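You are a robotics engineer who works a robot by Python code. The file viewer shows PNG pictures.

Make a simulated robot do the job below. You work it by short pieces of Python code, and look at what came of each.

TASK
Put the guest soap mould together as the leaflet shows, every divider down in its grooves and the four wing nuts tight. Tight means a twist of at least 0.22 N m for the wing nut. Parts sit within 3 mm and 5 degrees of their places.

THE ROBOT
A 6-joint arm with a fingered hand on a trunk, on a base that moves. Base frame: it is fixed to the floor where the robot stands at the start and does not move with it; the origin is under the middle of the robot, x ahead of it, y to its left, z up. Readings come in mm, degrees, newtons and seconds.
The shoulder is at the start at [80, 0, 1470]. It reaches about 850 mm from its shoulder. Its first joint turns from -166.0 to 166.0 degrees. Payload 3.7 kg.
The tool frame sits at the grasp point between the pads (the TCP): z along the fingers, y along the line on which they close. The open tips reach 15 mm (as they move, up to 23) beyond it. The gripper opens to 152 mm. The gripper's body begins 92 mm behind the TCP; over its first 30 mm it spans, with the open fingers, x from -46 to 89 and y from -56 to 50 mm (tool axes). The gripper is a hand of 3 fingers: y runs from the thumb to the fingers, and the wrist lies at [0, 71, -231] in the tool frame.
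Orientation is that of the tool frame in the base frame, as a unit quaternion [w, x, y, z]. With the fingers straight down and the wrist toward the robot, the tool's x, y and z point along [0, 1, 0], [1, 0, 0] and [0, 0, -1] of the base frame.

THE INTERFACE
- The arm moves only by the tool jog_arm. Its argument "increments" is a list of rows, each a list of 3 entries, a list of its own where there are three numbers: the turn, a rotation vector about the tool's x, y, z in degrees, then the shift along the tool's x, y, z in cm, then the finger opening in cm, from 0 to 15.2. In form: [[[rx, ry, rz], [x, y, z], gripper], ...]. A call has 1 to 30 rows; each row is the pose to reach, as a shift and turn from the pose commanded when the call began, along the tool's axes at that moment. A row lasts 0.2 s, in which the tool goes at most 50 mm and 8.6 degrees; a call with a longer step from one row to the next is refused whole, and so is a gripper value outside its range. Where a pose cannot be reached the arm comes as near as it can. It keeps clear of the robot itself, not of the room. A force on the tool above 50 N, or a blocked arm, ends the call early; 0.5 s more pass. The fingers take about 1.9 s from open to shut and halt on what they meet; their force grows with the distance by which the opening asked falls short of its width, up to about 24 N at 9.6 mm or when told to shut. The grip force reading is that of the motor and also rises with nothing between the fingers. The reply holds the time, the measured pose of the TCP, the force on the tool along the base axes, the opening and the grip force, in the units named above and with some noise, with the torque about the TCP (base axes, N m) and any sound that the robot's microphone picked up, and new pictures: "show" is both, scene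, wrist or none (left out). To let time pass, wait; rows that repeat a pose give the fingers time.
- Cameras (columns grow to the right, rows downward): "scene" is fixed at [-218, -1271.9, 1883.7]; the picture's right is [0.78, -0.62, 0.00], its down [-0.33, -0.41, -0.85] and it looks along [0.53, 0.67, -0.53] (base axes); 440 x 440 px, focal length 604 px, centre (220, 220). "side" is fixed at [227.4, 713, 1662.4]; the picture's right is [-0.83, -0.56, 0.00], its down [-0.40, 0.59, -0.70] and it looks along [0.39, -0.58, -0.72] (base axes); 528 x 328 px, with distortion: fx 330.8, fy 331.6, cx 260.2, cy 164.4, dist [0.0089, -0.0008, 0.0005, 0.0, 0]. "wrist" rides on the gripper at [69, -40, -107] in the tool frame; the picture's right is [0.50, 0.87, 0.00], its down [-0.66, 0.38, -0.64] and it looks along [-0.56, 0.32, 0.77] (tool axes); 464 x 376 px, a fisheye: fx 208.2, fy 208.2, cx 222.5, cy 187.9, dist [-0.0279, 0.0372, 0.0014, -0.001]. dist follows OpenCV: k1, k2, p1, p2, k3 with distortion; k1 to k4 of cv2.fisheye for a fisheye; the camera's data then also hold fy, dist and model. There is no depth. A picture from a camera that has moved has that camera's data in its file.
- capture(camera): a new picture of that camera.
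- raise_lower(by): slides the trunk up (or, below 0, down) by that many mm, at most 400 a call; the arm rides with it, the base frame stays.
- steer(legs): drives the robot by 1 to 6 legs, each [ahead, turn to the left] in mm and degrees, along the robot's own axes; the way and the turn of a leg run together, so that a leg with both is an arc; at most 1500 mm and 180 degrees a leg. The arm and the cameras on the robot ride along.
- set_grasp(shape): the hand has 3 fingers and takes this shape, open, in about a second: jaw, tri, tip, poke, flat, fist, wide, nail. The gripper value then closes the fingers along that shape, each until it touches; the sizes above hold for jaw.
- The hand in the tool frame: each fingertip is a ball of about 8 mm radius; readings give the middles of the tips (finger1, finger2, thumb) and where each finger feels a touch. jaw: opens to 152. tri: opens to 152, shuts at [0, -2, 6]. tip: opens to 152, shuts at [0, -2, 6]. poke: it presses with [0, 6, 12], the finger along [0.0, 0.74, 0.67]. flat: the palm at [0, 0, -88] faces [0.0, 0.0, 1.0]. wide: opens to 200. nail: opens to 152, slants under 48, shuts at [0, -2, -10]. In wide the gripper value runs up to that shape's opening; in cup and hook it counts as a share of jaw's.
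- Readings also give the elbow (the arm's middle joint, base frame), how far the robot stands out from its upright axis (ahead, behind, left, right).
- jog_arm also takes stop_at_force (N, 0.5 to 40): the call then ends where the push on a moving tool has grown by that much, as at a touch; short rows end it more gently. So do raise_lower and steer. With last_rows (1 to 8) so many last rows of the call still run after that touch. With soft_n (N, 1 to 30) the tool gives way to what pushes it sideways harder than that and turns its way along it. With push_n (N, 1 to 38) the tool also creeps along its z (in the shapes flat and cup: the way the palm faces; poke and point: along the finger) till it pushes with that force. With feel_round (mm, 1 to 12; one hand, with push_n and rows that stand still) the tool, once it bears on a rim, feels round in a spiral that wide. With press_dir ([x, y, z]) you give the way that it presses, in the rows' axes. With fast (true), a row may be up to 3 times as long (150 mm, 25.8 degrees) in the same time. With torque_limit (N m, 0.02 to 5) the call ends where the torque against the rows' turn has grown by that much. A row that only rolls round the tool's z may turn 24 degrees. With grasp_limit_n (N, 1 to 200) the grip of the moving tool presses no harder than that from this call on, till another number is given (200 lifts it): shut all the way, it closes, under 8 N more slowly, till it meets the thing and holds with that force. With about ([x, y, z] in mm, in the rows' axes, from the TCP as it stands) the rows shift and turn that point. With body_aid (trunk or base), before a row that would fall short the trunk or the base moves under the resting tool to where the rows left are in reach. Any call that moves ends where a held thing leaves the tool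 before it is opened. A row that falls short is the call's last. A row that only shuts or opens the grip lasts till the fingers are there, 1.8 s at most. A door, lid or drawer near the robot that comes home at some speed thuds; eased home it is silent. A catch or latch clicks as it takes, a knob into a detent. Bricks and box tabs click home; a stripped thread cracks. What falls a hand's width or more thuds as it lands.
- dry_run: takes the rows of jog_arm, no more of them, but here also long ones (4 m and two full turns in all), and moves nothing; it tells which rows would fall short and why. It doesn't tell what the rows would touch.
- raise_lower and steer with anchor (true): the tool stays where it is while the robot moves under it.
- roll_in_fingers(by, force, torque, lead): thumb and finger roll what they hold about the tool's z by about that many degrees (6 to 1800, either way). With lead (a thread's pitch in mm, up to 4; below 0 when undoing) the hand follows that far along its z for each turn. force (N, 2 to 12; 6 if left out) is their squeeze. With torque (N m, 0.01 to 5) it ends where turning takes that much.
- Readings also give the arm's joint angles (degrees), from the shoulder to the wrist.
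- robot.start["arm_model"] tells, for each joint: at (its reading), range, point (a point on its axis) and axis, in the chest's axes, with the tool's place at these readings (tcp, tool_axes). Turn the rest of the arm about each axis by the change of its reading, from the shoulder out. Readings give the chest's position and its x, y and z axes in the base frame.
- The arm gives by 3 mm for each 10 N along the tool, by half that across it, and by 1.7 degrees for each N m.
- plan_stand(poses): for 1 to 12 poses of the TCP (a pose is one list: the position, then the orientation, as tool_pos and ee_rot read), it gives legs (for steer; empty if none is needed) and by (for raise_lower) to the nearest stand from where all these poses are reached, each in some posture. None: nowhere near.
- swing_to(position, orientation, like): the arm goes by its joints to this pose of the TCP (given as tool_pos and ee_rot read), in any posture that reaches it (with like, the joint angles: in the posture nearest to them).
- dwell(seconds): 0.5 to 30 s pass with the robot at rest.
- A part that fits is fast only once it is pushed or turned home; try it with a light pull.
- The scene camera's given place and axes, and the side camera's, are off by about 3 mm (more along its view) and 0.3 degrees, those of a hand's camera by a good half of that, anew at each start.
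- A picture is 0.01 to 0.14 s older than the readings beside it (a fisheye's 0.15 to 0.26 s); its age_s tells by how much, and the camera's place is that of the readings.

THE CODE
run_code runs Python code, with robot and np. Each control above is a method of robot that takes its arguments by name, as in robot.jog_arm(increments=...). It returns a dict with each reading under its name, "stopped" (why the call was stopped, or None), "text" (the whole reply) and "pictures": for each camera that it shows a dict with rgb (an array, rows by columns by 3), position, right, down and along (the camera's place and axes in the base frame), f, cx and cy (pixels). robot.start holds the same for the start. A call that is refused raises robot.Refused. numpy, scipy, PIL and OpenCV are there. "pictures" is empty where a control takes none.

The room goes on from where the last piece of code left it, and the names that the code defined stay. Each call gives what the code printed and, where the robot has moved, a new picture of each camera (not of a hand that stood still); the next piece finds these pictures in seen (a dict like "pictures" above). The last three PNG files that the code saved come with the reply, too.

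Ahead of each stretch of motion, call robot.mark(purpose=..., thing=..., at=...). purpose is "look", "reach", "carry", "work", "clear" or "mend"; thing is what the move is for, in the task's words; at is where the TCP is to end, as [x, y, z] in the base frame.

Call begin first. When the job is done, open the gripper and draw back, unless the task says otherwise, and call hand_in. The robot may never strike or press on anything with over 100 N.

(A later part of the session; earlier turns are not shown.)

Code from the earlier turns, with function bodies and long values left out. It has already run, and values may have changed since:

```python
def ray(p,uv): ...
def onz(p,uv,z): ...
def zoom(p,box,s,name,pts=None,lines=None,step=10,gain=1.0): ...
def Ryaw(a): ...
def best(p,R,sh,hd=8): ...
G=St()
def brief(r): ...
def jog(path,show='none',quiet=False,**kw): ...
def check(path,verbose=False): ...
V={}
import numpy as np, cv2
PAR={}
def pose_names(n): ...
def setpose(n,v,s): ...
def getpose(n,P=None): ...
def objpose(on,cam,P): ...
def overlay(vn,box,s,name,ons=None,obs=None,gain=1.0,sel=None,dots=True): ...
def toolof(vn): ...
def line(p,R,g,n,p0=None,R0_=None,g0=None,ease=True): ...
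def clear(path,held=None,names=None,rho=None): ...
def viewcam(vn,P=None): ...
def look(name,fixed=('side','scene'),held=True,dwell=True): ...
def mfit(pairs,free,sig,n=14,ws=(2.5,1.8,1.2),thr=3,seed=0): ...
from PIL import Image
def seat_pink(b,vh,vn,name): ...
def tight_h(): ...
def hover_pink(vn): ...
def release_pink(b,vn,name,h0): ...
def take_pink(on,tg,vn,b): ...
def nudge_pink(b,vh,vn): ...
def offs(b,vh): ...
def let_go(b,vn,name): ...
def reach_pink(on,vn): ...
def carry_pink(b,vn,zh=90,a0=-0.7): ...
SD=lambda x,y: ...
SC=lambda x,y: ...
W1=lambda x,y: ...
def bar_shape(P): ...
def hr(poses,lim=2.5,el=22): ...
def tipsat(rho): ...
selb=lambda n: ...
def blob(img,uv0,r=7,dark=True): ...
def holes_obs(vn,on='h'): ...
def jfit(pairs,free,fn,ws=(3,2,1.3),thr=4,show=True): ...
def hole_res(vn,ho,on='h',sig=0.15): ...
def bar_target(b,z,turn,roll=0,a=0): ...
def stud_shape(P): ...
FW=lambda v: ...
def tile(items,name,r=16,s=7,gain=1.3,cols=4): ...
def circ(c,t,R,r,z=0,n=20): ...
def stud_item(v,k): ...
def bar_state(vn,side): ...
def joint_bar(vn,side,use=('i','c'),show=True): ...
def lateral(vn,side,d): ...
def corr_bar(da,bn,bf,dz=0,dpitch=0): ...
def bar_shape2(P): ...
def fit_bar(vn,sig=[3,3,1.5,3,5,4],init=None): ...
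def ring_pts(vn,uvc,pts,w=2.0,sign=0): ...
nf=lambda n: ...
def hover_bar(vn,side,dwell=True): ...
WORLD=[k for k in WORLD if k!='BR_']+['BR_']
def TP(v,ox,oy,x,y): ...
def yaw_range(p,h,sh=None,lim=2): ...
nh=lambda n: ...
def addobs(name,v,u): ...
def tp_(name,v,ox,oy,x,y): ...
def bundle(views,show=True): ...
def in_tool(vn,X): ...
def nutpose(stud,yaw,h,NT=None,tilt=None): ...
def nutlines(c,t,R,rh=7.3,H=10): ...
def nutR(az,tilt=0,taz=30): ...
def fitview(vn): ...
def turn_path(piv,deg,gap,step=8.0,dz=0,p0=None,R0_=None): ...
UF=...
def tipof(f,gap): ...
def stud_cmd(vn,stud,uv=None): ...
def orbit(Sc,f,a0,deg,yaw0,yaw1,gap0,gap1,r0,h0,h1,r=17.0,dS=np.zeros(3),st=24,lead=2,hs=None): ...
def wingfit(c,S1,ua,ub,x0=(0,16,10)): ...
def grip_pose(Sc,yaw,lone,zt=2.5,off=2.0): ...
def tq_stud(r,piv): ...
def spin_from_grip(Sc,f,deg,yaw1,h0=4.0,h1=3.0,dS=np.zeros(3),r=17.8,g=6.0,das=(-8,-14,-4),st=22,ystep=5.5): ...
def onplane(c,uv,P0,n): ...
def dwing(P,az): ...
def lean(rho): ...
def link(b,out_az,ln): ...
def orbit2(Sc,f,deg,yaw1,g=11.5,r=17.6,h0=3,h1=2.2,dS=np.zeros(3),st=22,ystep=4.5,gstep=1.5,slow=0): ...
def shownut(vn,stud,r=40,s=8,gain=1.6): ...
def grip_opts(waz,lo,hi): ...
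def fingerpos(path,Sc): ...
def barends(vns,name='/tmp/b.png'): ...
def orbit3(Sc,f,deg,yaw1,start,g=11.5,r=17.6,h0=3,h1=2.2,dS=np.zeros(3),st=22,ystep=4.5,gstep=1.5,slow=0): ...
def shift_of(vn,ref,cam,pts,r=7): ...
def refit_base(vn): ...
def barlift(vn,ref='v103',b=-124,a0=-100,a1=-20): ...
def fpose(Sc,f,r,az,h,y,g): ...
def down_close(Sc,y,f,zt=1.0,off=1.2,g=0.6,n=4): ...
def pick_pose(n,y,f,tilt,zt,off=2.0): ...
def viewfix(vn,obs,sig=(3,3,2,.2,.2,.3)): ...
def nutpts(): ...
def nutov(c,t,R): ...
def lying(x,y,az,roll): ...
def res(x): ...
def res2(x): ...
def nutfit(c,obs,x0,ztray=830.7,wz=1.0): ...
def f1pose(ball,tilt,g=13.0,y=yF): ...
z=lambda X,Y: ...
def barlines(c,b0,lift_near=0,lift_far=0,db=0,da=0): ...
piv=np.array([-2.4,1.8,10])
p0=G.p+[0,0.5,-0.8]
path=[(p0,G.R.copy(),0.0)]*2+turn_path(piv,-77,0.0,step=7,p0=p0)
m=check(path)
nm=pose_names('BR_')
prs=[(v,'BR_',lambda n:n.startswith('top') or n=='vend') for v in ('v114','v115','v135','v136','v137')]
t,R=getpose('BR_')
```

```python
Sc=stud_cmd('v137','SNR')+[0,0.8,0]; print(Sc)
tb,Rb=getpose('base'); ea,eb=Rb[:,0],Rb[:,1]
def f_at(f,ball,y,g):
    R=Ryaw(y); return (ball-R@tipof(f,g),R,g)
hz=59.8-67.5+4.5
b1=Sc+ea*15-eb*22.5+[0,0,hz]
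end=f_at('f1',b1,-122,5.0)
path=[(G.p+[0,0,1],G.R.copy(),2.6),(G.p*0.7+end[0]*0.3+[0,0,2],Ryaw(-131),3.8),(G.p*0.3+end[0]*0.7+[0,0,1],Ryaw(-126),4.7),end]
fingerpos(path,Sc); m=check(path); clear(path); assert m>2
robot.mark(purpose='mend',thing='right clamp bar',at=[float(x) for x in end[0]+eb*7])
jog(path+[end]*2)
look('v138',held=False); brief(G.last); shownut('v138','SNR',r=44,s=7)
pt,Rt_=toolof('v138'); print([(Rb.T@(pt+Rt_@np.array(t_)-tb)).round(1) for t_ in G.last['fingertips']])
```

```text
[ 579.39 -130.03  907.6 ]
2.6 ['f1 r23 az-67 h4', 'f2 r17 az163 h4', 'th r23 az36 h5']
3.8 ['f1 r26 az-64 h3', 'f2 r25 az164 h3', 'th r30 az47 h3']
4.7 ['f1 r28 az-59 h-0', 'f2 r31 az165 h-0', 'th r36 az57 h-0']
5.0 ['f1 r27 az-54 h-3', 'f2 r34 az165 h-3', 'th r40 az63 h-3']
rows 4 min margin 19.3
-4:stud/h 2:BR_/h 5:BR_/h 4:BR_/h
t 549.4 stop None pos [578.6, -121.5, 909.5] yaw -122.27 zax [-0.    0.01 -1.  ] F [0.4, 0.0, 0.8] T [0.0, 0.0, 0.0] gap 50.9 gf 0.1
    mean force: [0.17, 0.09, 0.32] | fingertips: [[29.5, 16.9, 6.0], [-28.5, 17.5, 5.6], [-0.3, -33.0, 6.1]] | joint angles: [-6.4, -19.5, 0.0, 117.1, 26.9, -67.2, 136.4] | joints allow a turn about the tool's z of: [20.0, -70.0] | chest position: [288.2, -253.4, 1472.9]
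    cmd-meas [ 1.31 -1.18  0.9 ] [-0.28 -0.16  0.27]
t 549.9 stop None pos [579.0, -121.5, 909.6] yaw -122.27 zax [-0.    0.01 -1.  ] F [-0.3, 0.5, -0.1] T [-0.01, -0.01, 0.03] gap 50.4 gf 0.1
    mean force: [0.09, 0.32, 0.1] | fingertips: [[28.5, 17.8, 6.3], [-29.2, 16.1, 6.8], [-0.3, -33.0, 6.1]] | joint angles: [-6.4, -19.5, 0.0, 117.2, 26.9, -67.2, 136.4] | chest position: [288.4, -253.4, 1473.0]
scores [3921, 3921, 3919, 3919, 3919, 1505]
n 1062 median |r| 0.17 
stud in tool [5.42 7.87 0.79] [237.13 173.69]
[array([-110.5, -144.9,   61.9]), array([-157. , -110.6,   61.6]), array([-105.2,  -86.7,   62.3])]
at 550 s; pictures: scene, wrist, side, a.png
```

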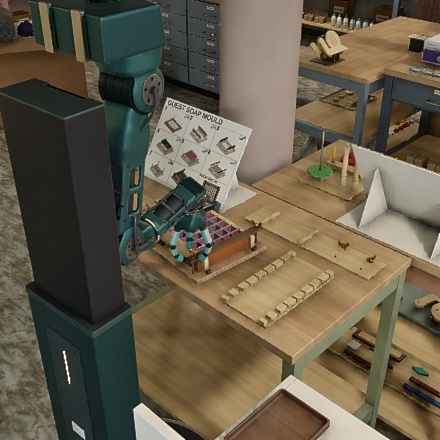

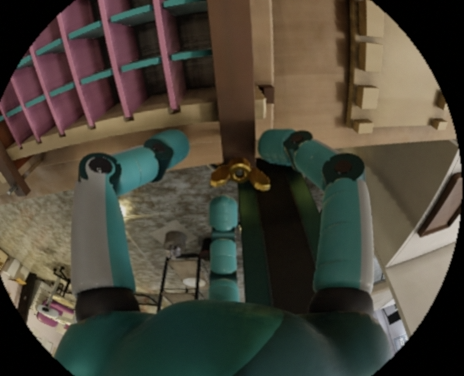

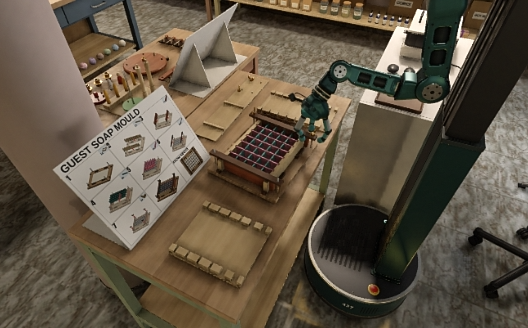

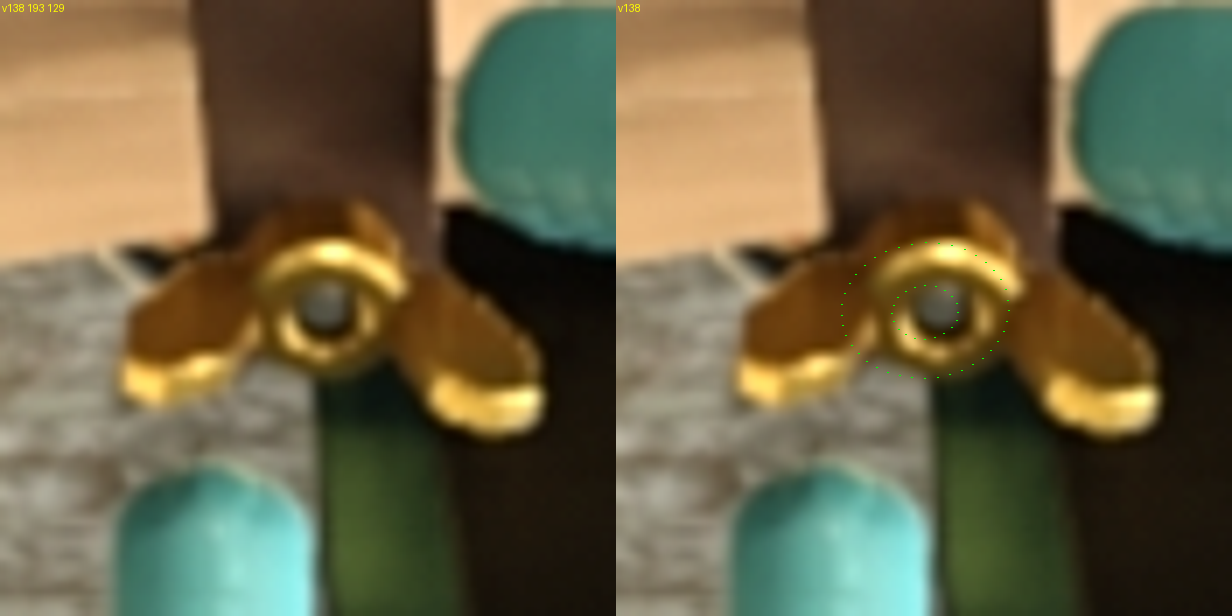

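```python
p0=G.p.copy(); R=G.R.copy()
path=[(p0+eb*x+[0,0,z_],R,5.0) for x,z_ in ((1.5,1.5),(3,2),(4.2,1.6),(5.2,1.0),(6.2,0.3),(7,-0.5),(7.4,-1.3),(7.4,-2),(7.4,-2))]
r=jog(path,stop_at_force=5)
look('v139',held=False); brief(G.last); fitview('v139')
pt,Rt_=toolof('v139'); print([(Rb.T@(pt+Rt_@np.array(t_)-tb)).round(1) for t_ in G.last['fingertips']])
tile([('v138',(240,165),'v138',[]),('v139',(240,165),'v139',[])],'/tmp/a.png',r=44,s=7,gain=1.6,cols=2); barends(['v103','v138','v139'])
```

```text
t 551.8 stop None pos [577.6, -113.7, 908.1] yaw -122.41 zax [-0.  0. -1.] F [-1.0, -2.1, 0.7] T [-0.01, 0.01, -0.05] gap 50.4 gf 0.0
    fingertips: [[28.5, 17.8, 6.3], [-29.2, 16.1, 6.8], [-0.3, -33.0, 6.1]] | touch: [[27.7, 14.5, 14.2], -, -] | joint angles: [-8.7, -19.2, 0.0, 116.8, 25.6, -66.1, 138.7] | joints allow a turn about the tool's z of: [20.0, -70.0] | chest position: [288.0, -253.5, 1473.0]
    cmd-meas [ 1.97 -1.59  0.3 ] [-0.25 -0.05  0.41]
t 552.4 stop None pos [577.6, -113.7, 908.2] yaw -122.41 zax [-0.    0.01 -1.  ] F [-0.1, -1.1, 1.2] T [-0.04, -0.02, -0.04] gap 50.5 gf 0.0
    mean force: [-0.55, -1.32, 1.05] | fingertips: [[28.5, 17.8, 6.3], [-29.2, 16.1, 6.8], [-0.3, -33.0, 6.1]] | touch: [[28.4, 14.2, 14.1], -, -] | joint angles: [-8.7, -19.2, 0.0, 116.8, 25.6, -66.1, 138.7] | chest position: [288.0, -253.5, 1473.0]
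scores [4047, 4047, 4046, 4046, 4046, 2099]
n 1103 median |r| 0.17 
[array([-110.8, -137.9,   61.3]), array([-157.2, -103.6,   60.9]), array([-105.5,  -79.8,   61.7])]
at 552 s; pictures: scene, wrist, side, a.png, b.png
```

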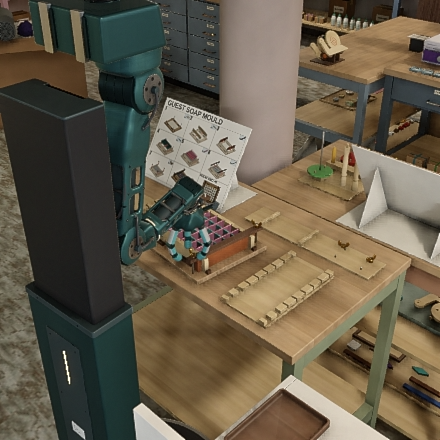

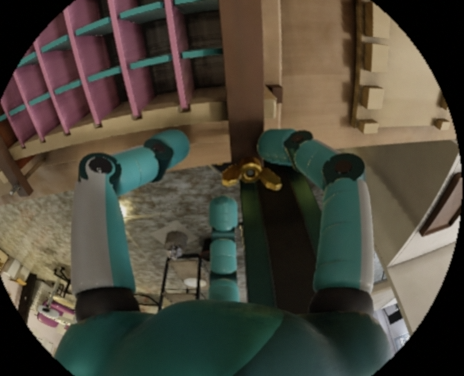

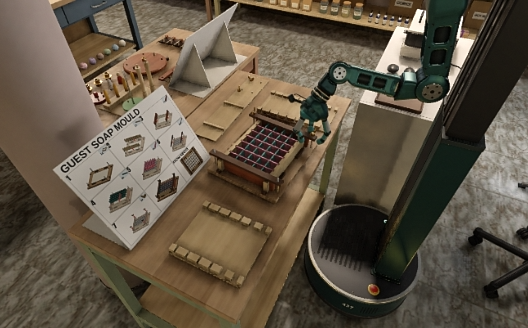

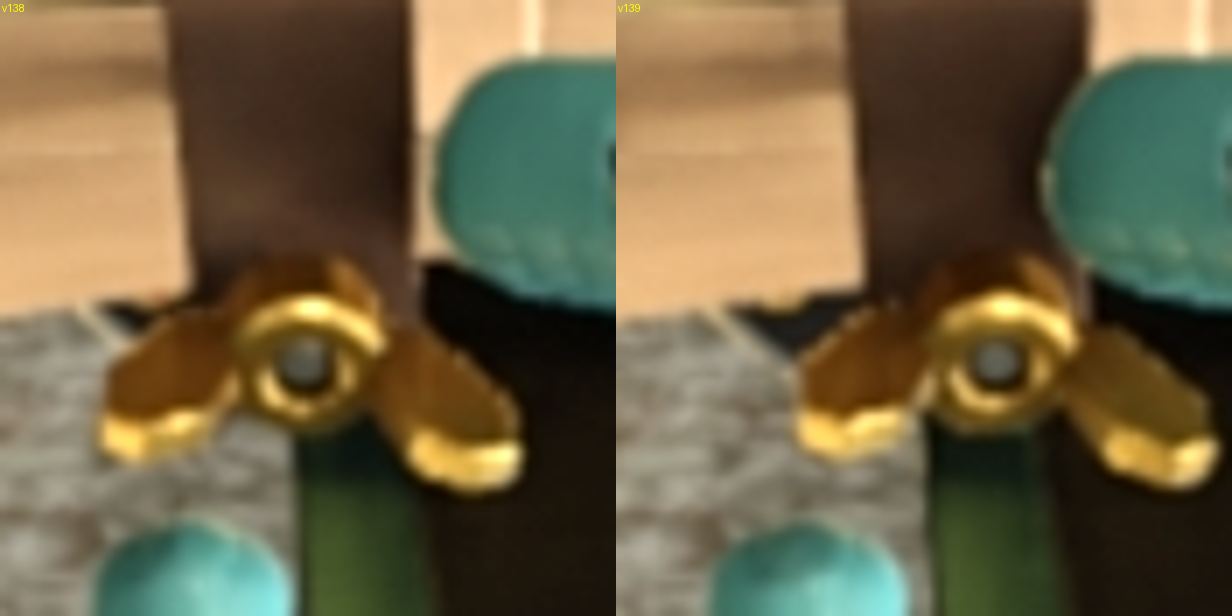

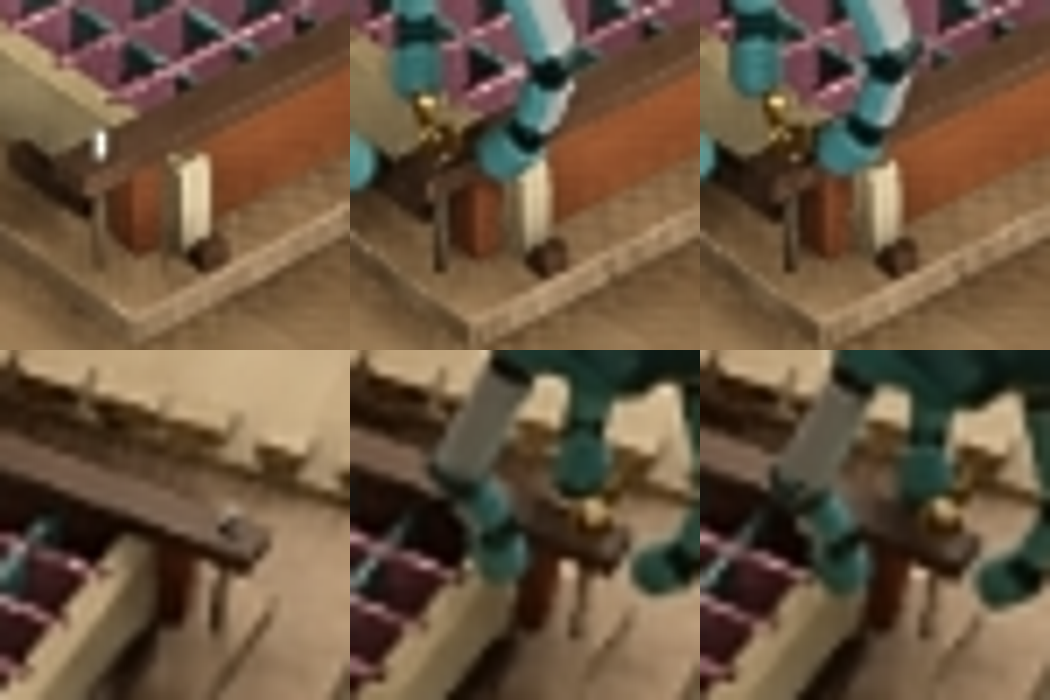

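```python
print([k for k in V if k.startswith('v13') or k.startswith('v12')])
print([k for k in V if k.endswith('c')][-40:])
print(PAR.keys() if isinstance(PAR,dict) else type(PAR))
print(getpose('BR_'), getpose('base'))
barends(['v136','v137','v138','v139'])
Image.fromarray(V['v139']['rgb']).resize((928,752),Image.BICUBIC).save('/tmp/a.png')
```

```text
v48h.rz', 'Vv49.x', 'Vv49.y', 'Vv49.z', 'Vv49.rx', 'Vv49.ry', 'Vv49.rz', 'Vv50.x', 'Vv50.y', 'Vv50.z', 'Vv50.rx', 'Vv50.ry', 'Vv50.rz', 'Vv50h.x', 'Vv50h.y', 'Vv50h.z', 'Vv50h.rx', 'Vv50h.ry', 'Vv50h.rz', 'Vv51.x', 'Vv51.y', 'Vv51.z', 'Vv51.rx', 'Vv51.ry', 'Vv51.rz', 'Vv52.x', 'Vv52.y', 'Vv52.z', 'Vv52.rx', 'Vv52.ry', 'Vv52.rz', 'Vv53.x', 'Vv53.y', 'Vv53.z', 'Vv53.rx', 'Vv53.ry', 'Vv53.rz', 'P3.x', 'P3.y', 'P3.z', 'P3.rx', 'P3.ry', 'P3.rz', 'Vv53s.x', 'Vv53s.y', 'Vv53s.z', 'Vv53s.rx', 'Vv53s.ry', 'Vv53s.rz', 'Vv54.x', 'Vv54.y', 'Vv54.z', 'Vv54.rx', 'Vv54.ry', 'Vv54.rz', 'Vv55.x', 'Vv55.y', 'Vv55.z', 'Vv55.rx', 'Vv55.ry', 'Vv55.rz', 'Vv55h.x', 'Vv55h.y', 'Vv55h.z', 'Vv55h.rx', 'Vv55h.ry', 'Vv55h.rz', 'Vv56.x', 'Vv56.y', 'Vv56.z', 'Vv56.rx', 'Vv56.ry', 'Vv56.rz', 'Vv57.x', 'Vv57.y', 'Vv57.z', 'Vv57.rx', 'Vv57.ry', 'Vv57.rz', 'Vv58.x', 'Vv58.y', 'Vv58.z', 'Vv58.rx', 'Vv58.ry', 'Vv58.rz', 'P4.x', 'P4.y', 'P4.z', 'P4.rx', 'P4.ry', 'P4.rz', 'Vv58s.x', 'Vv58s.y', 'Vv58s.z', 'Vv58s.rx', 'Vv58s.ry', 'Vv58s.rz', 'Vv59.x', 'Vv59.y', 'Vv59.z', 'Vv59.rx', 'Vv59.ry', 'Vv59.rz', 'Vv59h.x', 'Vv59h.y', 'Vv59h.z', 'Vv59h.rx', 'Vv59h.ry', 'Vv59h.rz', 'Vv60.x', 'Vv60.y', 'Vv60.z', 'Vv60.rx', 'Vv60.ry', 'Vv60.rz', 'Vv61.x', 'Vv61.y', 'Vv61.z', 'Vv61.rx', 'Vv61.ry', 'Vv61.rz', 'Vv62.x', 'Vv62.y', 'Vv62.z', 'Vv62.rx', 'Vv62.ry', 'Vv62.rz', 'P5.x', 'P5.y', 'P5.z', 'P5.rx', 'P5.ry', 'P5.rz', 'Vv62s.x', 'Vv62s.y', 'Vv62s.z', 'Vv62s.rx', 'Vv62s.ry',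 'Vv62s.rz', 'Vv63.x', 'Vv63.y', 'Vv63.z', 'Vv63.rx', 'Vv63.ry', 'Vv63.rz', 'Vv63h.x', 'Vv63h.y', 'Vv63h.z', 'Vv63h.rx', 'Vv63h.ry', 'Vv63h.rz', 'Vv64.x', 'Vv64.y', 'Vv64.z', 'Vv64.rx', 'Vv64.ry', 'Vv64.rz', 'Vv65.x', 'Vv65.y', 'Vv65.z', 'Vv65.rx', 'Vv65.ry', 'Vv65.rz', 'P6.x', 'P6.y', 'P6.z', 'P6.rx', 'P6.ry', 'P6.rz', 'Vv65s.x', 'Vv65s.y', 'Vv65s.z', 'Vv65s.rx', 'Vv65s.ry', 'Vv65s.rz', 'BL', 'BW', 'BH', 'B1.x', 'B1.y', 'B1.z', 'B1.rx', 'B1.ry', 'B1.rz', 'B2.x', 'B2.y', 'B2.z', 'B2.rx', 'B2.ry', 'B2.rz', 'Vv67.x', 'Vv67.y', 'Vv67.z', 'Vv67.rx', 'Vv67.ry', 'Vv67.rz', 'Vv68.x', 'Vv68.y', 'Vv68.z', 'Vv68.rx', 'Vv68.ry', 'Vv68.rz', 'Vv69.x', 'Vv69.y', 'Vv69.z', 'Vv69.rx', 'Vv69.ry', 'Vv69.rz', 'Vv70.x', 'Vv70.y', 'Vv70.z', 'Vv70.rx', 'Vv70.ry', 'Vv70.rz', 'Vv71.x', 'Vv71.y', 'Vv71.z', 'Vv71.rx', 'Vv71.ry', 'Vv71.rz', 'SNR.x', 'SNR.y', 'SNR.z', 'SNR.rx', 'SNR.ry', 'SNR.rz', 'SFR.x', 'SFR.y', 'SFR.z', 'SFR.rx', 'SFR.ry', 'SFR.rz', 'SNL.x', 'SNL.y', 'SNL.z', 'SNL.rx', 'SNL.ry', 'SNL.rz', 'SFL.x', 'SFL.y', 'SFL.z', 'SFL.rx', 'SFL.ry', 'SFL.rz', 'Vv72.x', 'Vv72.y', 'Vv72.z', 'Vv72.rx', 'Vv72.ry', 'Vv72.rz', 'Vv73.x', 'Vv73.y', 'Vv73.z', 'Vv73.rx', 'Vv73.ry', 'Vv73.rz', 'Vv74.x', 'Vv74.y', 'Vv74.z', 'Vv74.rx', 'Vv74.ry', 'Vv74.rz', 'Vv75.x', 'Vv75.y', 'Vv75.z', 'Vv75.rx', 'Vv75.ry', 'Vv75.rz', 'BL_.x', 'BL_.y', 'BL_.z', 'BL_.rx', 'BL_.ry', 'BL_.rz', 'Vv76.x', 'Vv76.y', 'Vv76.z', 'Vv76.rx', 'Vv76.ry', 'Vv76.rz', 'Vv77.x', 'Vv77.y', 'Vv77.z', 'Vv77.rx', 'Vv77.ry', 'Vv77.rz', 'HR', 'Vv78.x', 'Vv78.y', 'Vv78.z', 'Vv78.rx', 'Vv78.ry', 'Vv78.rz', 'Vv79.x', 'Vv79.y', 'Vv79.z', 'Vv79.rx', 'Vv79.ry', 'Vv79.rz', 'Vv80.x', 'Vv80.y', 'Vv80.z', 'Vv80.rx', 'Vv80.ry', 'Vv80.rz', 'Vv81.x', 'Vv81.y', 'Vv81.z', 'Vv81.rx', 'Vv81.ry', 'Vv81.rz', 'Vv82.x', 'Vv82.y', 'Vv82.z', 'Vv82.rx', 'Vv82.ry', 'Vv82.rz',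 'BR_.x', 'BR_.y', 'BR_.z', 'BR_.rx', 'BR_.ry', 'BR_.rz', 'Vv83.x', 'Vv83.y', 'Vv83.z', 'Vv83.rx', 'Vv83.ry', 'Vv83.rz', 'Vv84.x', 'Vv84.y', 'Vv84.z', 'Vv84.rx', 'Vv84.ry', 'Vv84.rz', 'Vv85.x', 'Vv85.y', 'Vv85.z', 'Vv85.rx', 'Vv85.ry', 'Vv85.rz', 'Vv86.x', 'Vv86.y', 'Vv86.z', 'Vv86.rx', 'Vv86.ry', 'Vv86.rz', 'Vv87.x', 'Vv87.y', 'Vv87.z', 'Vv87.rx', 'Vv87.ry', 'Vv87.rz', 'Vv88.x', 'Vv88.y', 'Vv88.z', 'Vv88.rx', 'Vv88.ry', 'Vv88.rz', 'Vv89.x', 'Vv89.y', 'Vv89.z', 'Vv89.rx', 'Vv89.ry', 'Vv89.rz', 'Vv90.x', 'Vv90.y', 'Vv90.z', 'Vv90.rx', 'Vv90.ry', 'Vv90.rz', 'Vv91.x', 'Vv91.y', 'Vv91.z', 'Vv91.rx', 'Vv91.ry', 'Vv91.rz', 'Vv92.x', 'Vv92.y', 'Vv92.z', 'Vv92.rx', 'Vv92.ry', 'Vv92.rz', 'Vv93.x', 'Vv93.y', 'Vv93.z', 'Vv93.rx', 'Vv93.ry', 'Vv93.rz', 'Vv94.x', 'Vv94.y', 'Vv94.z', 'Vv94.rx', 'Vv94.ry', 'Vv94.rz', 'Vv95.x', 'Vv95.y', 'Vv95.z', 'Vv95.rx', 'Vv95.ry', 'Vv95.rz', 'Vv96.x', 'Vv96.y', 'Vv96.z', 'Vv96.rx', 'Vv96.ry', 'Vv96.rz', 'Vv97.x', 'Vv97.y', 'Vv97.z', 'Vv97.rx', 'Vv97.ry', 'Vv97.rz', 'Vv98.x', 'Vv98.y', 'Vv98.z', 'Vv98.rx', 'Vv98.ry', 'Vv98.rz', 'Vv99.x', 'Vv99.y', 'Vv99.z', 'Vv99.rx', 'Vv99.ry', 'Vv99.rz', 'Vv100.x', 'Vv100.y', 'Vv100.z', 'Vv100.rx', 'Vv100.ry', 'Vv100.rz', 'Vv101.x', 'Vv101.y', 'Vv101.z', 'Vv101.rx', 'Vv101.ry', 'Vv101.rz', 'Vv101b.x', 'Vv101b.y', 'Vv101b.z', 'Vv101b.rx', 'Vv101b.ry', 'Vv101b.rz', 'Vv102.x', 'Vv102.y', 'Vv102.z', 'Vv102.rx', 'Vv102.ry', 'Vv102.rz', 'Vv103.x', 'Vv103.y', 'Vv103.z', 'Vv103.rx', 'Vv103.ry', 'Vv103.rz', 'Vv104.x', 'Vv104.y', 'Vv104.z', 'Vv104.rx', 'Vv104.ry', 'Vv104.rz', 'Vv105.x', 'Vv105.y', 'Vv105.z', 'Vv105.rx', 'Vv105.ry', 'Vv105.rz', 'Vv106.x', 'Vv106.y', 'Vv106.z', 'Vv106.rx', 'Vv106.ry', 'Vv106.rz', 'Vv107.x', 'Vv107.y', 'Vv107.z', 'Vv107.rx', 'Vv107.ry', 'Vv107.rz', 'Vv107b.x', 'Vv107b.y', 'Vv107b.z', 'Vv107b.rx',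 'Vv107b.ry', 'Vv107b.rz', 'Vv108.x', 'Vv108.y', 'Vv108.z', 'Vv108.rx', 'Vv108.ry', 'Vv108.rz', 'Vv109.x', 'Vv109.y', 'Vv109.z', 'Vv109.rx', 'Vv109.ry', 'Vv109.rz', 'Vv110.x', 'Vv110.y', 'Vv110.z', 'Vv110.rx', 'Vv110.ry', 'Vv110.rz', 'Vv111.x', 'Vv111.y', 'Vv111.z', 'Vv111.rx', 'Vv111.ry', 'Vv111.rz', 'Vv112.x', 'Vv112.y', 'Vv112.z', 'Vv112.rx', 'Vv112.ry', 'Vv112.rz', 'Vv113.x', 'Vv113.y', 'Vv113.z', 'Vv113.rx', 'Vv113.ry', 'Vv113.rz', 'Vv114.x', 'Vv114.y', 'Vv114.z', 'Vv114.rx', 'Vv114.ry', 'Vv114.rz', 'Vv115.x', 'Vv115.y', 'Vv115.z', 'Vv115.rx', 'Vv115.ry', 'Vv115.rz', 'Vv116.x', 'Vv116.y', 'Vv116.z', 'Vv116.rx', 'Vv116.ry', 'Vv116.rz', 'Vv116b.x', 'Vv116b.y', 'Vv116b.z', 'Vv116b.rx', 'Vv116b.ry', 'Vv116b.rz', 'Vv117.x', 'Vv117.y', 'Vv117.z', 'Vv117.rx', 'Vv117.ry', 'Vv117.rz', 'Vv118.x', 'Vv118.y', 'Vv118.z', 'Vv118.rx', 'Vv118.ry', 'Vv118.rz', 'Vv119.x', 'Vv119.y', 'Vv119.z', 'Vv119.rx', 'Vv119.ry', 'Vv119.rz', 'Vv120.x', 'Vv120.y', 'Vv120.z', 'Vv120.rx', 'Vv120.ry', 'Vv120.rz', 'Vv120b.x', 'Vv120b.y', 'Vv120b.z', 'Vv120b.rx', 'Vv120b.ry', 'Vv120b.rz', 'Vv121.x', 'Vv121.y', 'Vv121.z', 'Vv121.rx', 'Vv121.ry', 'Vv121.rz', 'Vv121b.x', 'Vv121b.y', 'Vv121b.z', 'Vv121b.rx', 'Vv121b.ry', 'Vv121b.rz', 'Vv122.x', 'Vv122.y', 'Vv122.z', 'Vv122.rx', 'Vv122.ry', 'Vv122.rz', 'Vv123.x', 'Vv123.y', 'Vv123.z', 'Vv123.rx', 'Vv123.ry', 'Vv123.rz', 'Vv124.x', 'Vv124.y', 'Vv124.z', 'Vv124.rx', 'Vv124.ry', 'Vv124.rz', 'Vv125.x', 'Vv125.y', 'Vv125.z', 'Vv125.rx', 'Vv125.ry', 'Vv125.rz', 'Vv125b.x', 'Vv125b.y', 'Vv125b.z', 'Vv125b.rx', 'Vv125b.ry', 'Vv125b.rz', 'Vv126.x', 'Vv126.y', 'Vv126.z', 'Vv126.rx', 'Vv126.ry', 'Vv126.rz', 'Vv127.x', 'Vv127.y', 'Vv127.z', 'Vv127.rx', 'Vv127.ry', 'Vv127.rz', 'Vv128.x', 'Vv128.y', 'Vv128.z', 'Vv128.rx', 'Vv128.ry', 'Vv128.rz', 'Vv129.x', 'Vv129.y', 'Vv129.z',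 'Vv129.rx', 'Vv129.ry', 'Vv129.rz', 'Vv129b.x', 'Vv129b.y', 'Vv129b.z', 'Vv129b.rx', 'Vv129b.ry', 'Vv129b.rz', 'Vv130.x', 'Vv130.y', 'Vv130.z', 'Vv130.rx', 'Vv130.ry', 'Vv130.rz', 'Vv131.x', 'Vv131.y', 'Vv131.z', 'Vv131.rx', 'Vv131.ry', 'Vv131.rz', 'Vv132.x', 'Vv132.y', 'Vv132.z', 'Vv132.rx', 'Vv132.ry', 'Vv132.rz', 'Vv133.x', 'Vv133.y', 'Vv133.z', 'Vv133.rx', 'Vv133.ry', 'Vv133.rz', 'Vv134.x', 'Vv134.y', 'Vv134.z', 'Vv134.rx', 'Vv134.ry', 'Vv134.rz', 'Vv134b.x', 'Vv134b.y', 'Vv134b.z', 'Vv134b.rx', 'Vv134b.ry', 'Vv134b.rz', 'Vv135.x', 'Vv135.y', 'Vv135.z', 'Vv135.rx', 'Vv135.ry', 'Vv135.rz', 'Vv136.x', 'Vv136.y', 'Vv136.z', 'Vv136.rx', 'Vv136.ry', 'Vv136.rz', 'Vv137.x', 'Vv137.y', 'Vv137.z', 'Vv137.rx', 'Vv137.ry', 'Vv137.rz', 'Vv138.x', 'Vv138.y', 'Vv138.z', 'Vv138.rx', 'Vv138.ry', 'Vv138.rz', 'Vv139.x', 'Vv139.y', 'Vv139.z', 'Vv139.rx', 'Vv139.ry', 'Vv139.rz'])
(array([   0.01, -124.45,   56.85]), array([[ 0.01, -1.  ,  0.02],
       [ 1.  ,  0.01, -0.  ],
       [ 0.  ,  0.02,  1.  ]])) (array([698.37,  -0.02, 840.64]), array([[ 1.  , -0.05,  0.  ],
       [ 0.05,  1.  ,  0.  ],
       [ 0.  ,  0.  ,  1.  ]]))
at 552 s; pictures: b.png, a.png
```

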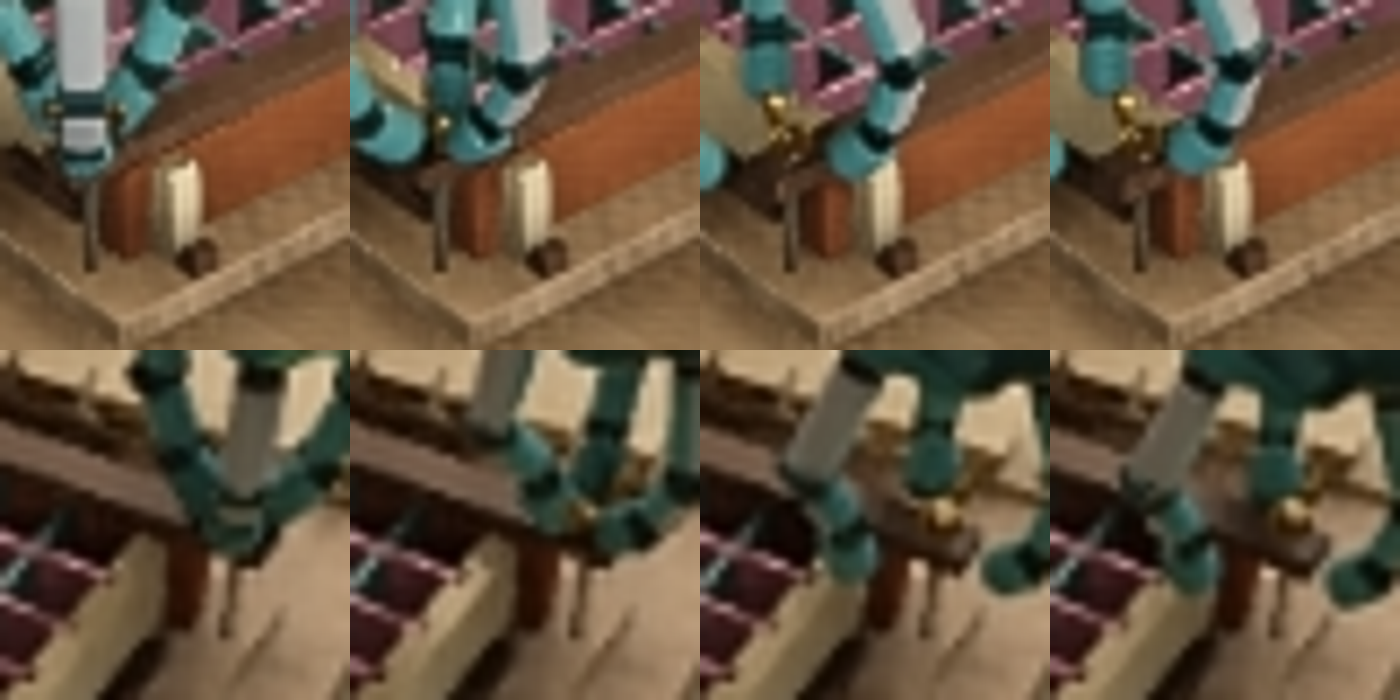

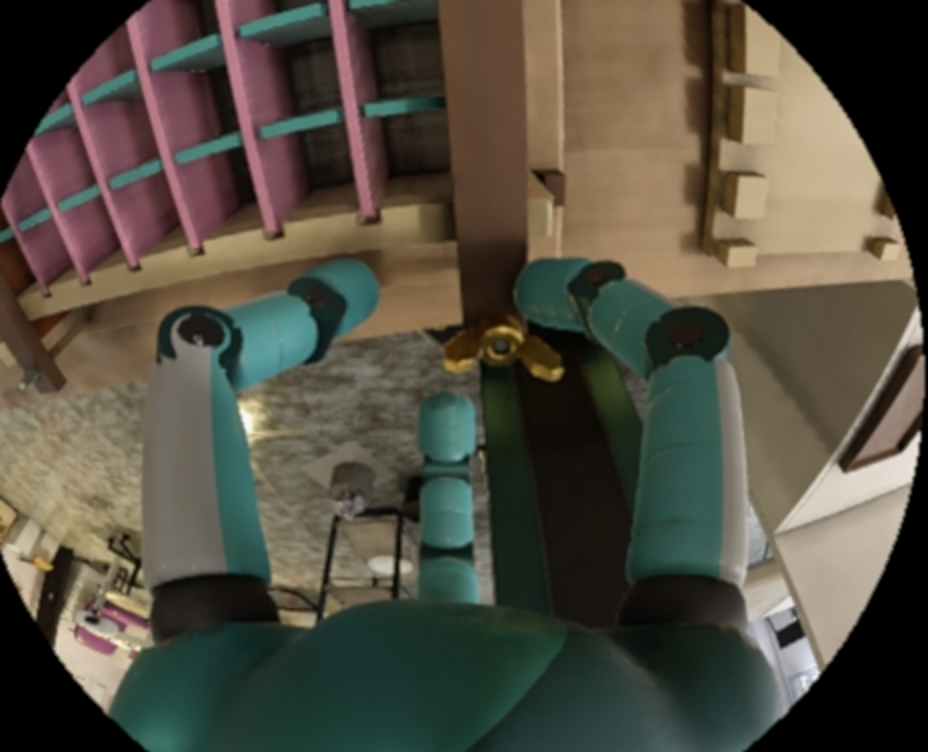

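```python
for vn in ['v134','v136','v137','v138','v139']:
    try: print(vn,barlift(vn), barlift(vn,a0=-80,a1=-40))
    except Exception as e: print(vn,e)
ims=[]
for vn in ['v103','v138','v139']:
    ims.append(np.array(Image.fromarray(V[vn+'c']['rgb'][205:285,185:275]).resize((540,480),Image.BICUBIC)))
Image.fromarray(np.hstack(ims)).save('/tmp/a.png')
ims=[]
for vn in ['v103','v138','v139']:
    ims.append(np.array(Image.fromarray(np.clip(V[vn+'i']['rgb'][100:160,255:325]*1.5,0,255).astype(np.uint8)).resize((560,480),Image.BICUBIC)))
Image.fromarray(np.hstack(ims)).save('/tmp/b.png')
```

```text
v134 'v134c'
v136 [(2.75, 28), (5.5, 16)] [(5.0, 12), (6.0, 12)]
v137 [(-0.75, 107), (5.5, 15)] [(2.0, 182), (6.25, 7)]
v138 [(12.25, 222), (6.0, 149)] [(-3.5, 709), (17.75, 164)]
v139 [(16.25, 212), (5.0, 106)] [(1.75, 451), (12.0, 158)]
at 552 s; pictures: a.png, b.png
```

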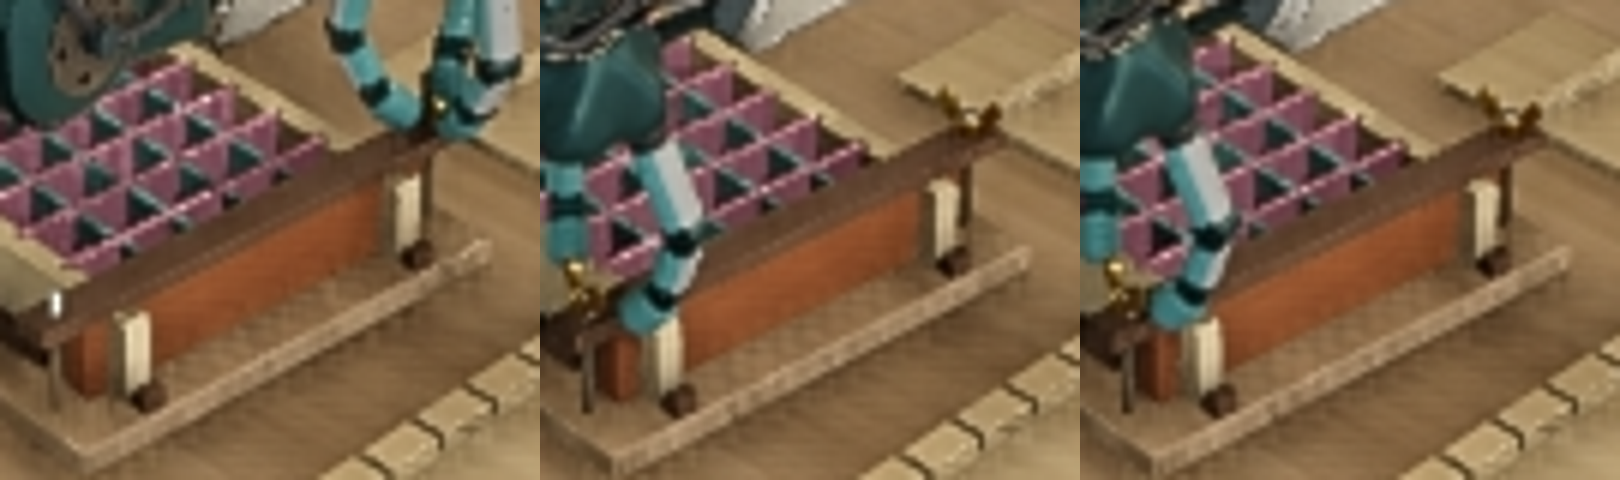

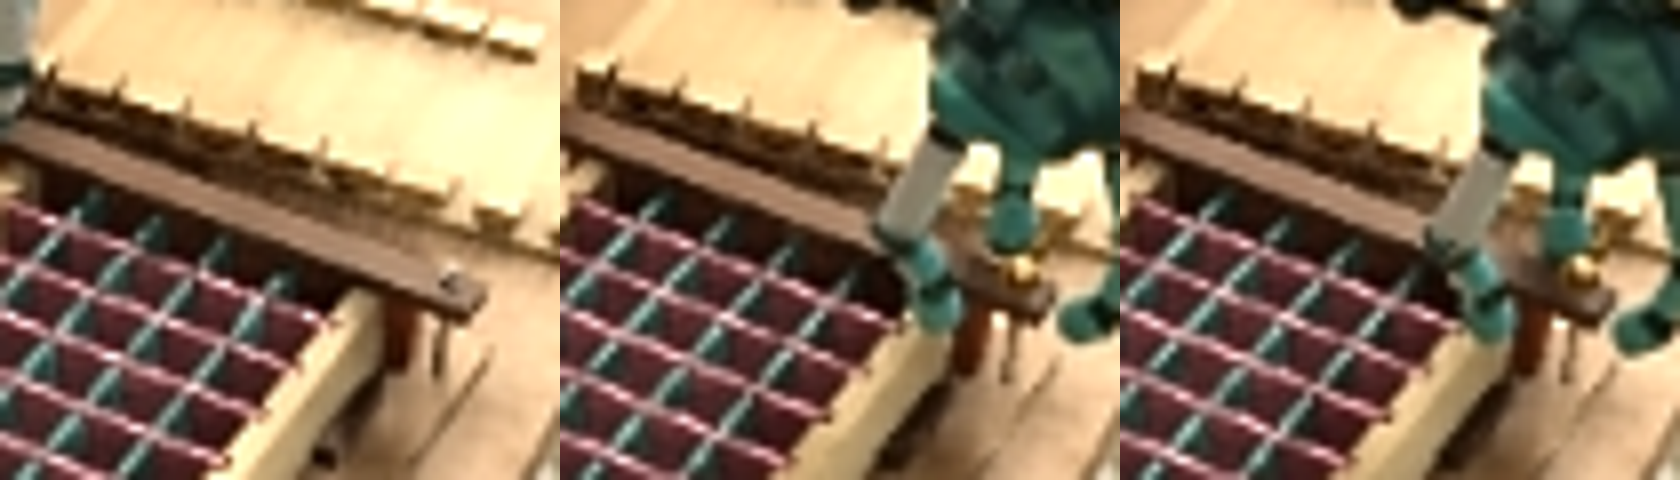

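```python
for vn in ['v136','v137','v138','v139']:
    print(vn,barlift(vn,a0=-45,a1=10), barlift(vn,a0=-30,a1=40))
```

```text
v136 [(5.25, 3), (7.0, 14)] [(4.5, 2), (7.5, 7)]
v137 [(5.0, 4), (7.0, 11)] [(4.5, 3), (7.5, 6)]
v138 [(-2.75, 4), (4.0, 7)] [(-1.75, 4), (4.5, 6)]
v139 [(-1.25, 4), (2.0, 9)] [(-0.5, 5), (2.5, 6)]
at 552 s; pictures: none, as the robot has not moved
```

```python
setpose('BR_',[0,-123.7,55,0,0,90],[1,1,.5,.3,.3,.3])
print(getpose('BR_'),getpose('BL_'))
shownut('v139','SNR')
print(UF)
```

```text
(array([   0. , -123.7,   55. ]), array([[ 0., -1.,  0.],
       [ 1.,  0.,  0.],
       [ 0.,  0.,  1.]])) (array([  0. , 123.6,  55. ]), array([[ 0., -1.,  0.],
       [ 1.,  0.,  0.],
       [ 0.,  0.,  1.]]))
scores [4046, 4046, 4045, 4045, 4045, 2660]
n 1103 median |r| 0.17 
stud in tool [ 9.66 13.45  0.17] [248.19 173.18]
{'f1': array([0.87, 0.5 , 0.  ]), 'f2': array([-0.87,  0.5 ,  0.  ]), 'th': array([ 0., -1.,  0.])}
at 552 s; pictures: a.png
```

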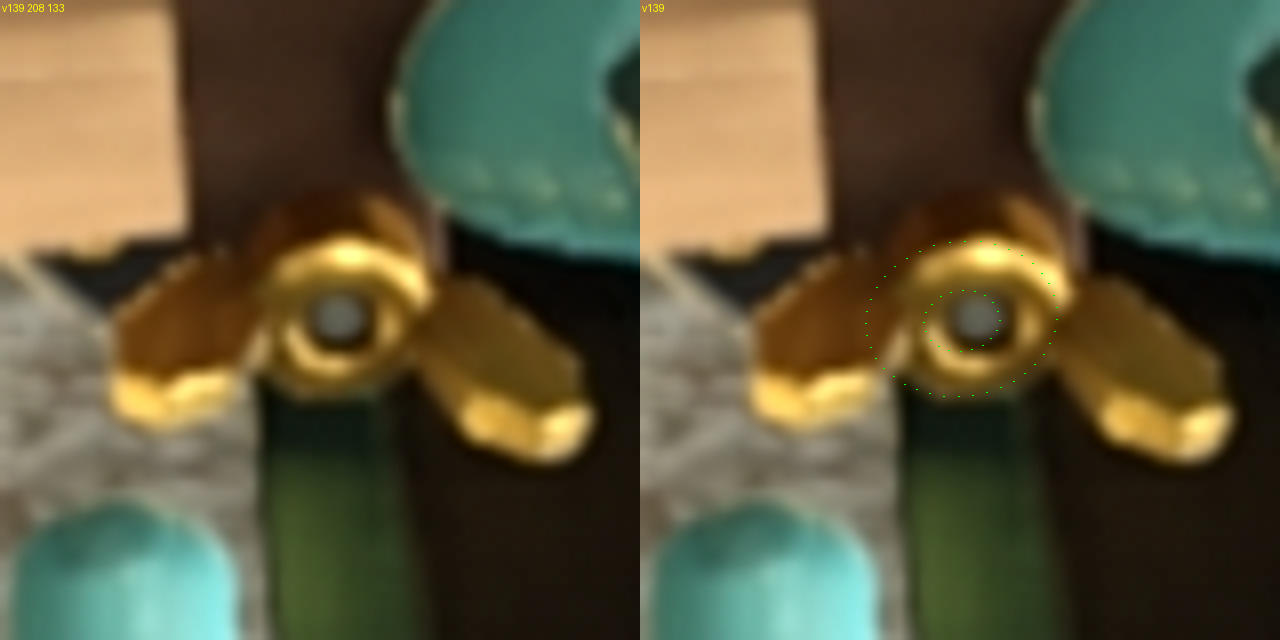

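```python
c=viewcam('v139'); S=objpose('SNR',None,PAR)[0]; S1=onz(c,(250.5,172.75),S[2])[0]; print(S,S1,in_tool('v139',S1))
print(wingfit(c,S1,np.array([229.3,182.4]),np.array([273.6,186.8])))
Sc=stud_cmd('v139','SNR',(250.5,172.75)); print(Sc, G.p, V['v139']['cmd'][0])
print(grip_opts(84,-140,-50))
print(G.last['fingertips'], G.last['text'])
```

```text
[ 580.36 -129.2   908.14] [ 580.66 -130.66  908.14] [10.69 14.53  0.16]
(array([80.8, 13.5, 11.8]), array([ 0.49, -0.13,  0.53, -0.04]))
[ 580.94 -133.28  908.24] [ 579.57 -115.29  908.4 ] [ 579.57 -115.29  908.4 ]
[(-66.0, 'f1'), (-126.0, 'f2')]
[[28.5, 17.8, 6.3], [-29.2, 16.1, 6.8], [-0.3, -33.0, 6.1]] time_s: 552.4
tool_pos: [577.6, -113.7, 908.2]
ee_rot: [-0.003, 0.96, -0.279, -0.001]
wrist_force: [-0.1, -1.1, 1.2]
mean force: [-0.55, -1.32, 1.05]
ft_torque: [-0.04, -0.02, -0.04]
finger_gap: 50.5
grip_force: 0.0
shape: jaw
fingertips: [[28.5, 17.8, 6.3], [-29.2, 16.1, 6.8], [-0.3, -33.0, 6.1]]
touch: [[28.4, 14.2, 14.1], -, -]
joint angles: [-8.7, -19.2, 0.0, 116.8, 25.6, -66.1, 138.7]
elbow: [293.3, -268.8, 1138.6]
trunk travel left (down, up): [-833.0, 7.0]
robot x, y, heading: [288.9, -251.7, 11.6]
stands out: [419.0, 268.0, 304.0, 304.0]
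chest position: [288.0, -253.5, 1473.0]
chest axes: [[0.9802, 0.198, 0.0003], [-0.198, 0.9802, 0.0002], [-0.0002, -0.0002, 1.0]]
at 552 s; pictures: none, as the robot has not moved
```

```python
for f in ('f1','f2','th'):
    ok=[]
    for y in range(-160,-30,4):
        ms=[]
        for a in range(0,360,45):
            R=Ryaw(y); p=Sc+[16*np.cos(np.radians(a)),16*np.sin(np.radians(a)),5]-R@tipof(f,8.5)
            ms.append(best(p,R,G.sh,G.hd)[0])
        if min(ms)>2: ok.append(y)
    print(f,ok[:1],ok[-1:])
for y in range(-60,-142,-4):
    p,R=grip_pose(Sc,y,'f1',zt=6.5); m,q=best(p,R,G.sh,G.hd); print(y,round(m,1),None if q is None else q.round(0))
```

```text
f1 [-160] [-60]
f2 [-152] [-56]
th [-144] [-76]
-60 3.7 [   2.   -8.  109.   40. -111.   82.]
-64 6.1 [   2.   -9.  110.   41. -109.   84.]
-68 8.6 [   2.   -9.  110.   41. -106.   87.]
-72 11.1 [   3.  -10.  111.   41. -104.   90.]
-76 13.6 [   3.  -11.  112.   41. -101.   93.]
-80 16.2 [  3. -12. 112.  41. -99.  96.]
-84 18.9 [  3. -13. 113.  40. -96.  99.]
-88 21.6 [  3. -14. 114.  40. -93. 102.]
-92 24.4 [  2. -14. 114.  39. -91. 105.]
-96 27.2 [  2. -15. 115.  38. -88. 108.]
-100 30.0 [  1. -16. 116.  37. -85. 112.]
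-104 30.7 [  1. -17. 116.  36. -82. 115.]
-108 30.1 [  0. -17. 117.  35. -79. 119.]
-112 29.6 [ -1. -18. 117.  33. -77. 123.]
-116 29.2 [ -1. -19. 118.  31. -74. 127.]
-120 28.7 [ -2. -19. 118.  29. -71. 131.]
-124 28.3 [ -4. -20. 119.  27. -69. 136.]
-128 28.0 [ -5. -20. 119.  24. -66. 141.]
-132 25.6 [ -6. -21. 119.  21. -64. 146.]
-136 19.9 [ -8. -21. 120.  18. -62. 152.]
-140 14.0 [ -9. -22. 120.  14. -61. 158.]
at 552 s; pictures: none, as the robot has not moved
```

```python
robot.mark(purpose='reach',thing='wing nut (near right)',at=[580.7,-130.7,914.6])
pg,Rg=grip_pose(Sc,-68,'f1',zt=7.0,off=2.0)
p1=G.p+(pg-G.p)*[0.35,0.35,0]+[0,0,3]
path=[(p1,Ryaw(-121),5.0)]+line(pg,Rg,5.0,8,p0=p1,R0_=Ryaw(-121),g0=5.0)
path=[(p,R,g if i<len(path)-2 else 4.0) for i,(p,R,g) in enumerate(path)]
# centre the hand sooner than the turn ends
path=[path[0]]+[(p1+(pg-p1)*min(1,(i+1)/3),R,g) for i,(p,R,g) in enumerate(path[1:])]
fingerpos(path,Sc); clear(path)
if check(path)>2:
    r=jog(path,stop_at_force=5)
    look('v140',held=False); shownut('v140','SNR')
```

```text
5.0 ['f1 r22 az-50 h-3', 'f2 r37 az160 h-3', 'th r43 az69 h-3']
5.0 ['f1 r26 az-49 h-2', 'f2 r35 az171 h-2', 'th r40 az71 h-2']
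5.0 ['f1 r29 az-46 h-0', 'f2 r34 az-176 h-0', 'th r36 az76 h-0']
5.0 ['f1 r31 az-43 h1', 'f2 r35 az-163 h1', 'th r33 az82 h1']
5.0 ['f1 r31 az-35 h1', 'f2 r35 az-156 h1', 'th r33 az90 h1']
5.0 ['f1 r31 az-28 h1', 'f2 r35 az-149 h1', 'th r33 az97 h1']
5.0 ['f1 r31 az-20 h1', 'f2 r34 az-142 h1', 'th r34 az104 h1']
4.0 ['f1 r26 az-12 h1', 'f2 r29 az-135 h1', 'th r29 az112 h1']
4.0 ['f1 r26 az-8 h1', 'f2 r29 az-131 h1', 'th r29 az115 h1']
1:BR_/h 7:BR_/h 9:BR_/h 11:BR_/h 9:BR_/h 7:BR_/h 5:BR_/h 5:BR_/h 5:BR_/h
rows 9 min margin 8.5
t 554.7 stop None pos [578.8, -131.3, 915.3] yaw -68.32 zax [ 0.  0. -1.] F [0.7, 0.4, 0.3] T [0.01, -0.03, 0.03] gap 40.8 gf 0.0
    fingertips: [[23.9, 13.9, 6.4], [-23.1, 12.5, 5.9], [0.5, -28.4, 6.6]] | joint angles: [1.8, -9.8, 0.0, 110.4, 40.9, -105.8, 87.7] | joints allow a turn about the tool's z of: [70.0, -10.0] | chest position: [288.2, -253.2, 1473.0]
    cmd-meas [ 0.16 -1.7  -0.06] [-0.13  0.09  0.32]
scores [2055, 1507, 1506, 1506, 1111, 853]
n 502 median |r| 0.21 
stud in tool [ 2.3  -0.66  4.09] [223.01 168.69]
at 555 s; pictures: scene, wrist, side, a.png
```

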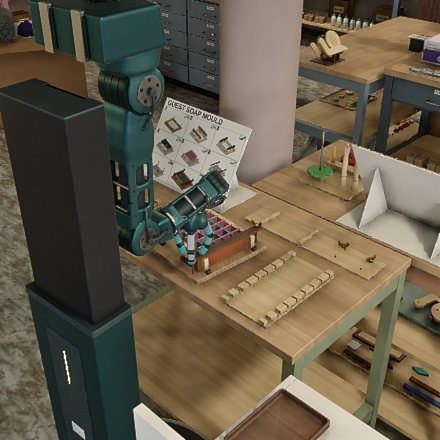

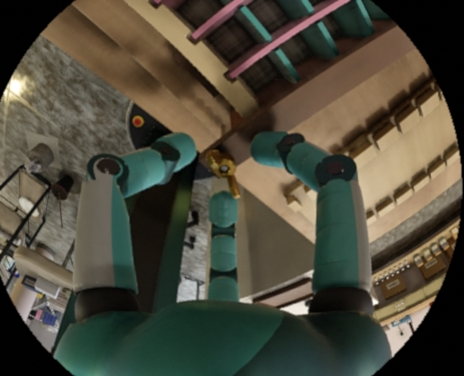

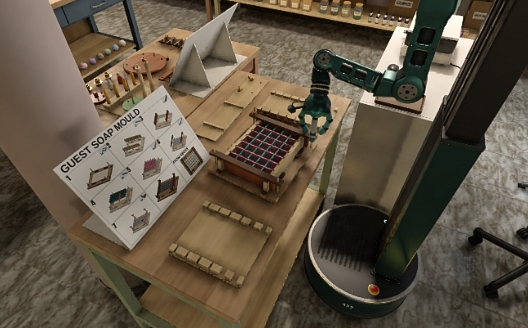

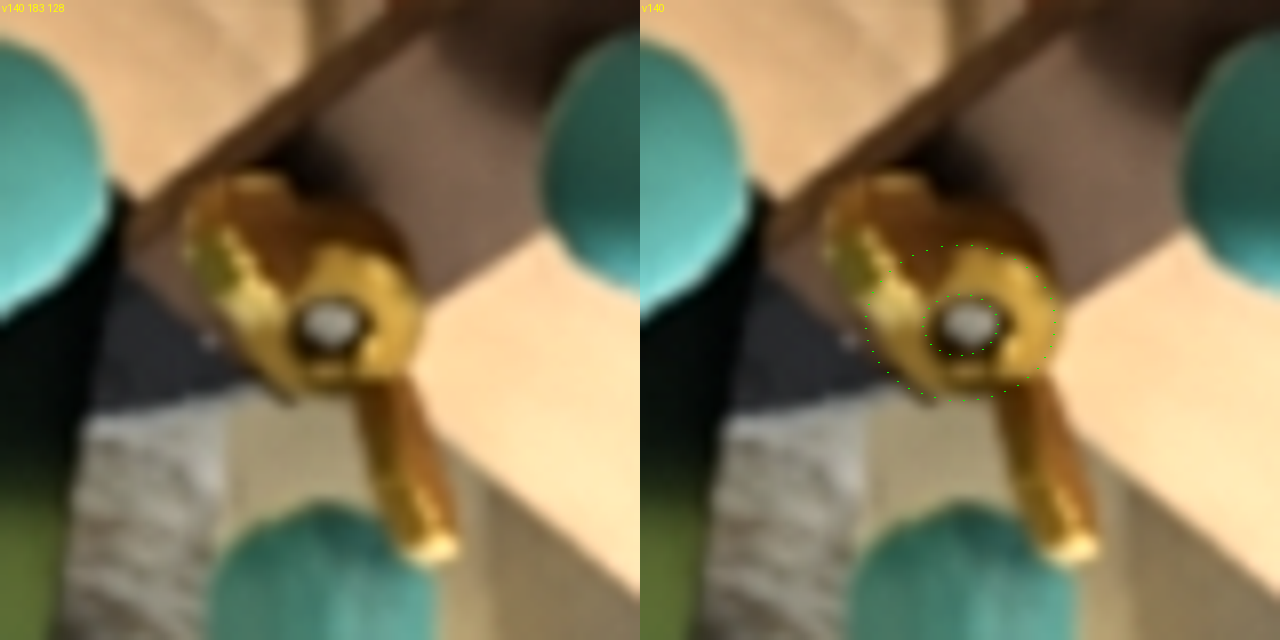

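```python
def tool_xy(vn,uv,z):
    c=viewcam(vn); p,R=toolof(vn) if callable(toolof) else None
    o=c['position']; d=ray(c,uv); d=np.array(d).reshape(-1,3)[0]
    ot=R.T@(o-p); dt=R.T@d; return ot+dt*(z-ot[2])/dt[2]
for z in (4,5.5,7): print(tool_xy('v140',(224.25,168.5),z))
```

```text
[ 2.88 -0.08  4.  ]
[1.99 0.45 5.5 ]
[1.09 0.98 7.  ]
at 555 s; pictures: none, as the robot has not moved
```

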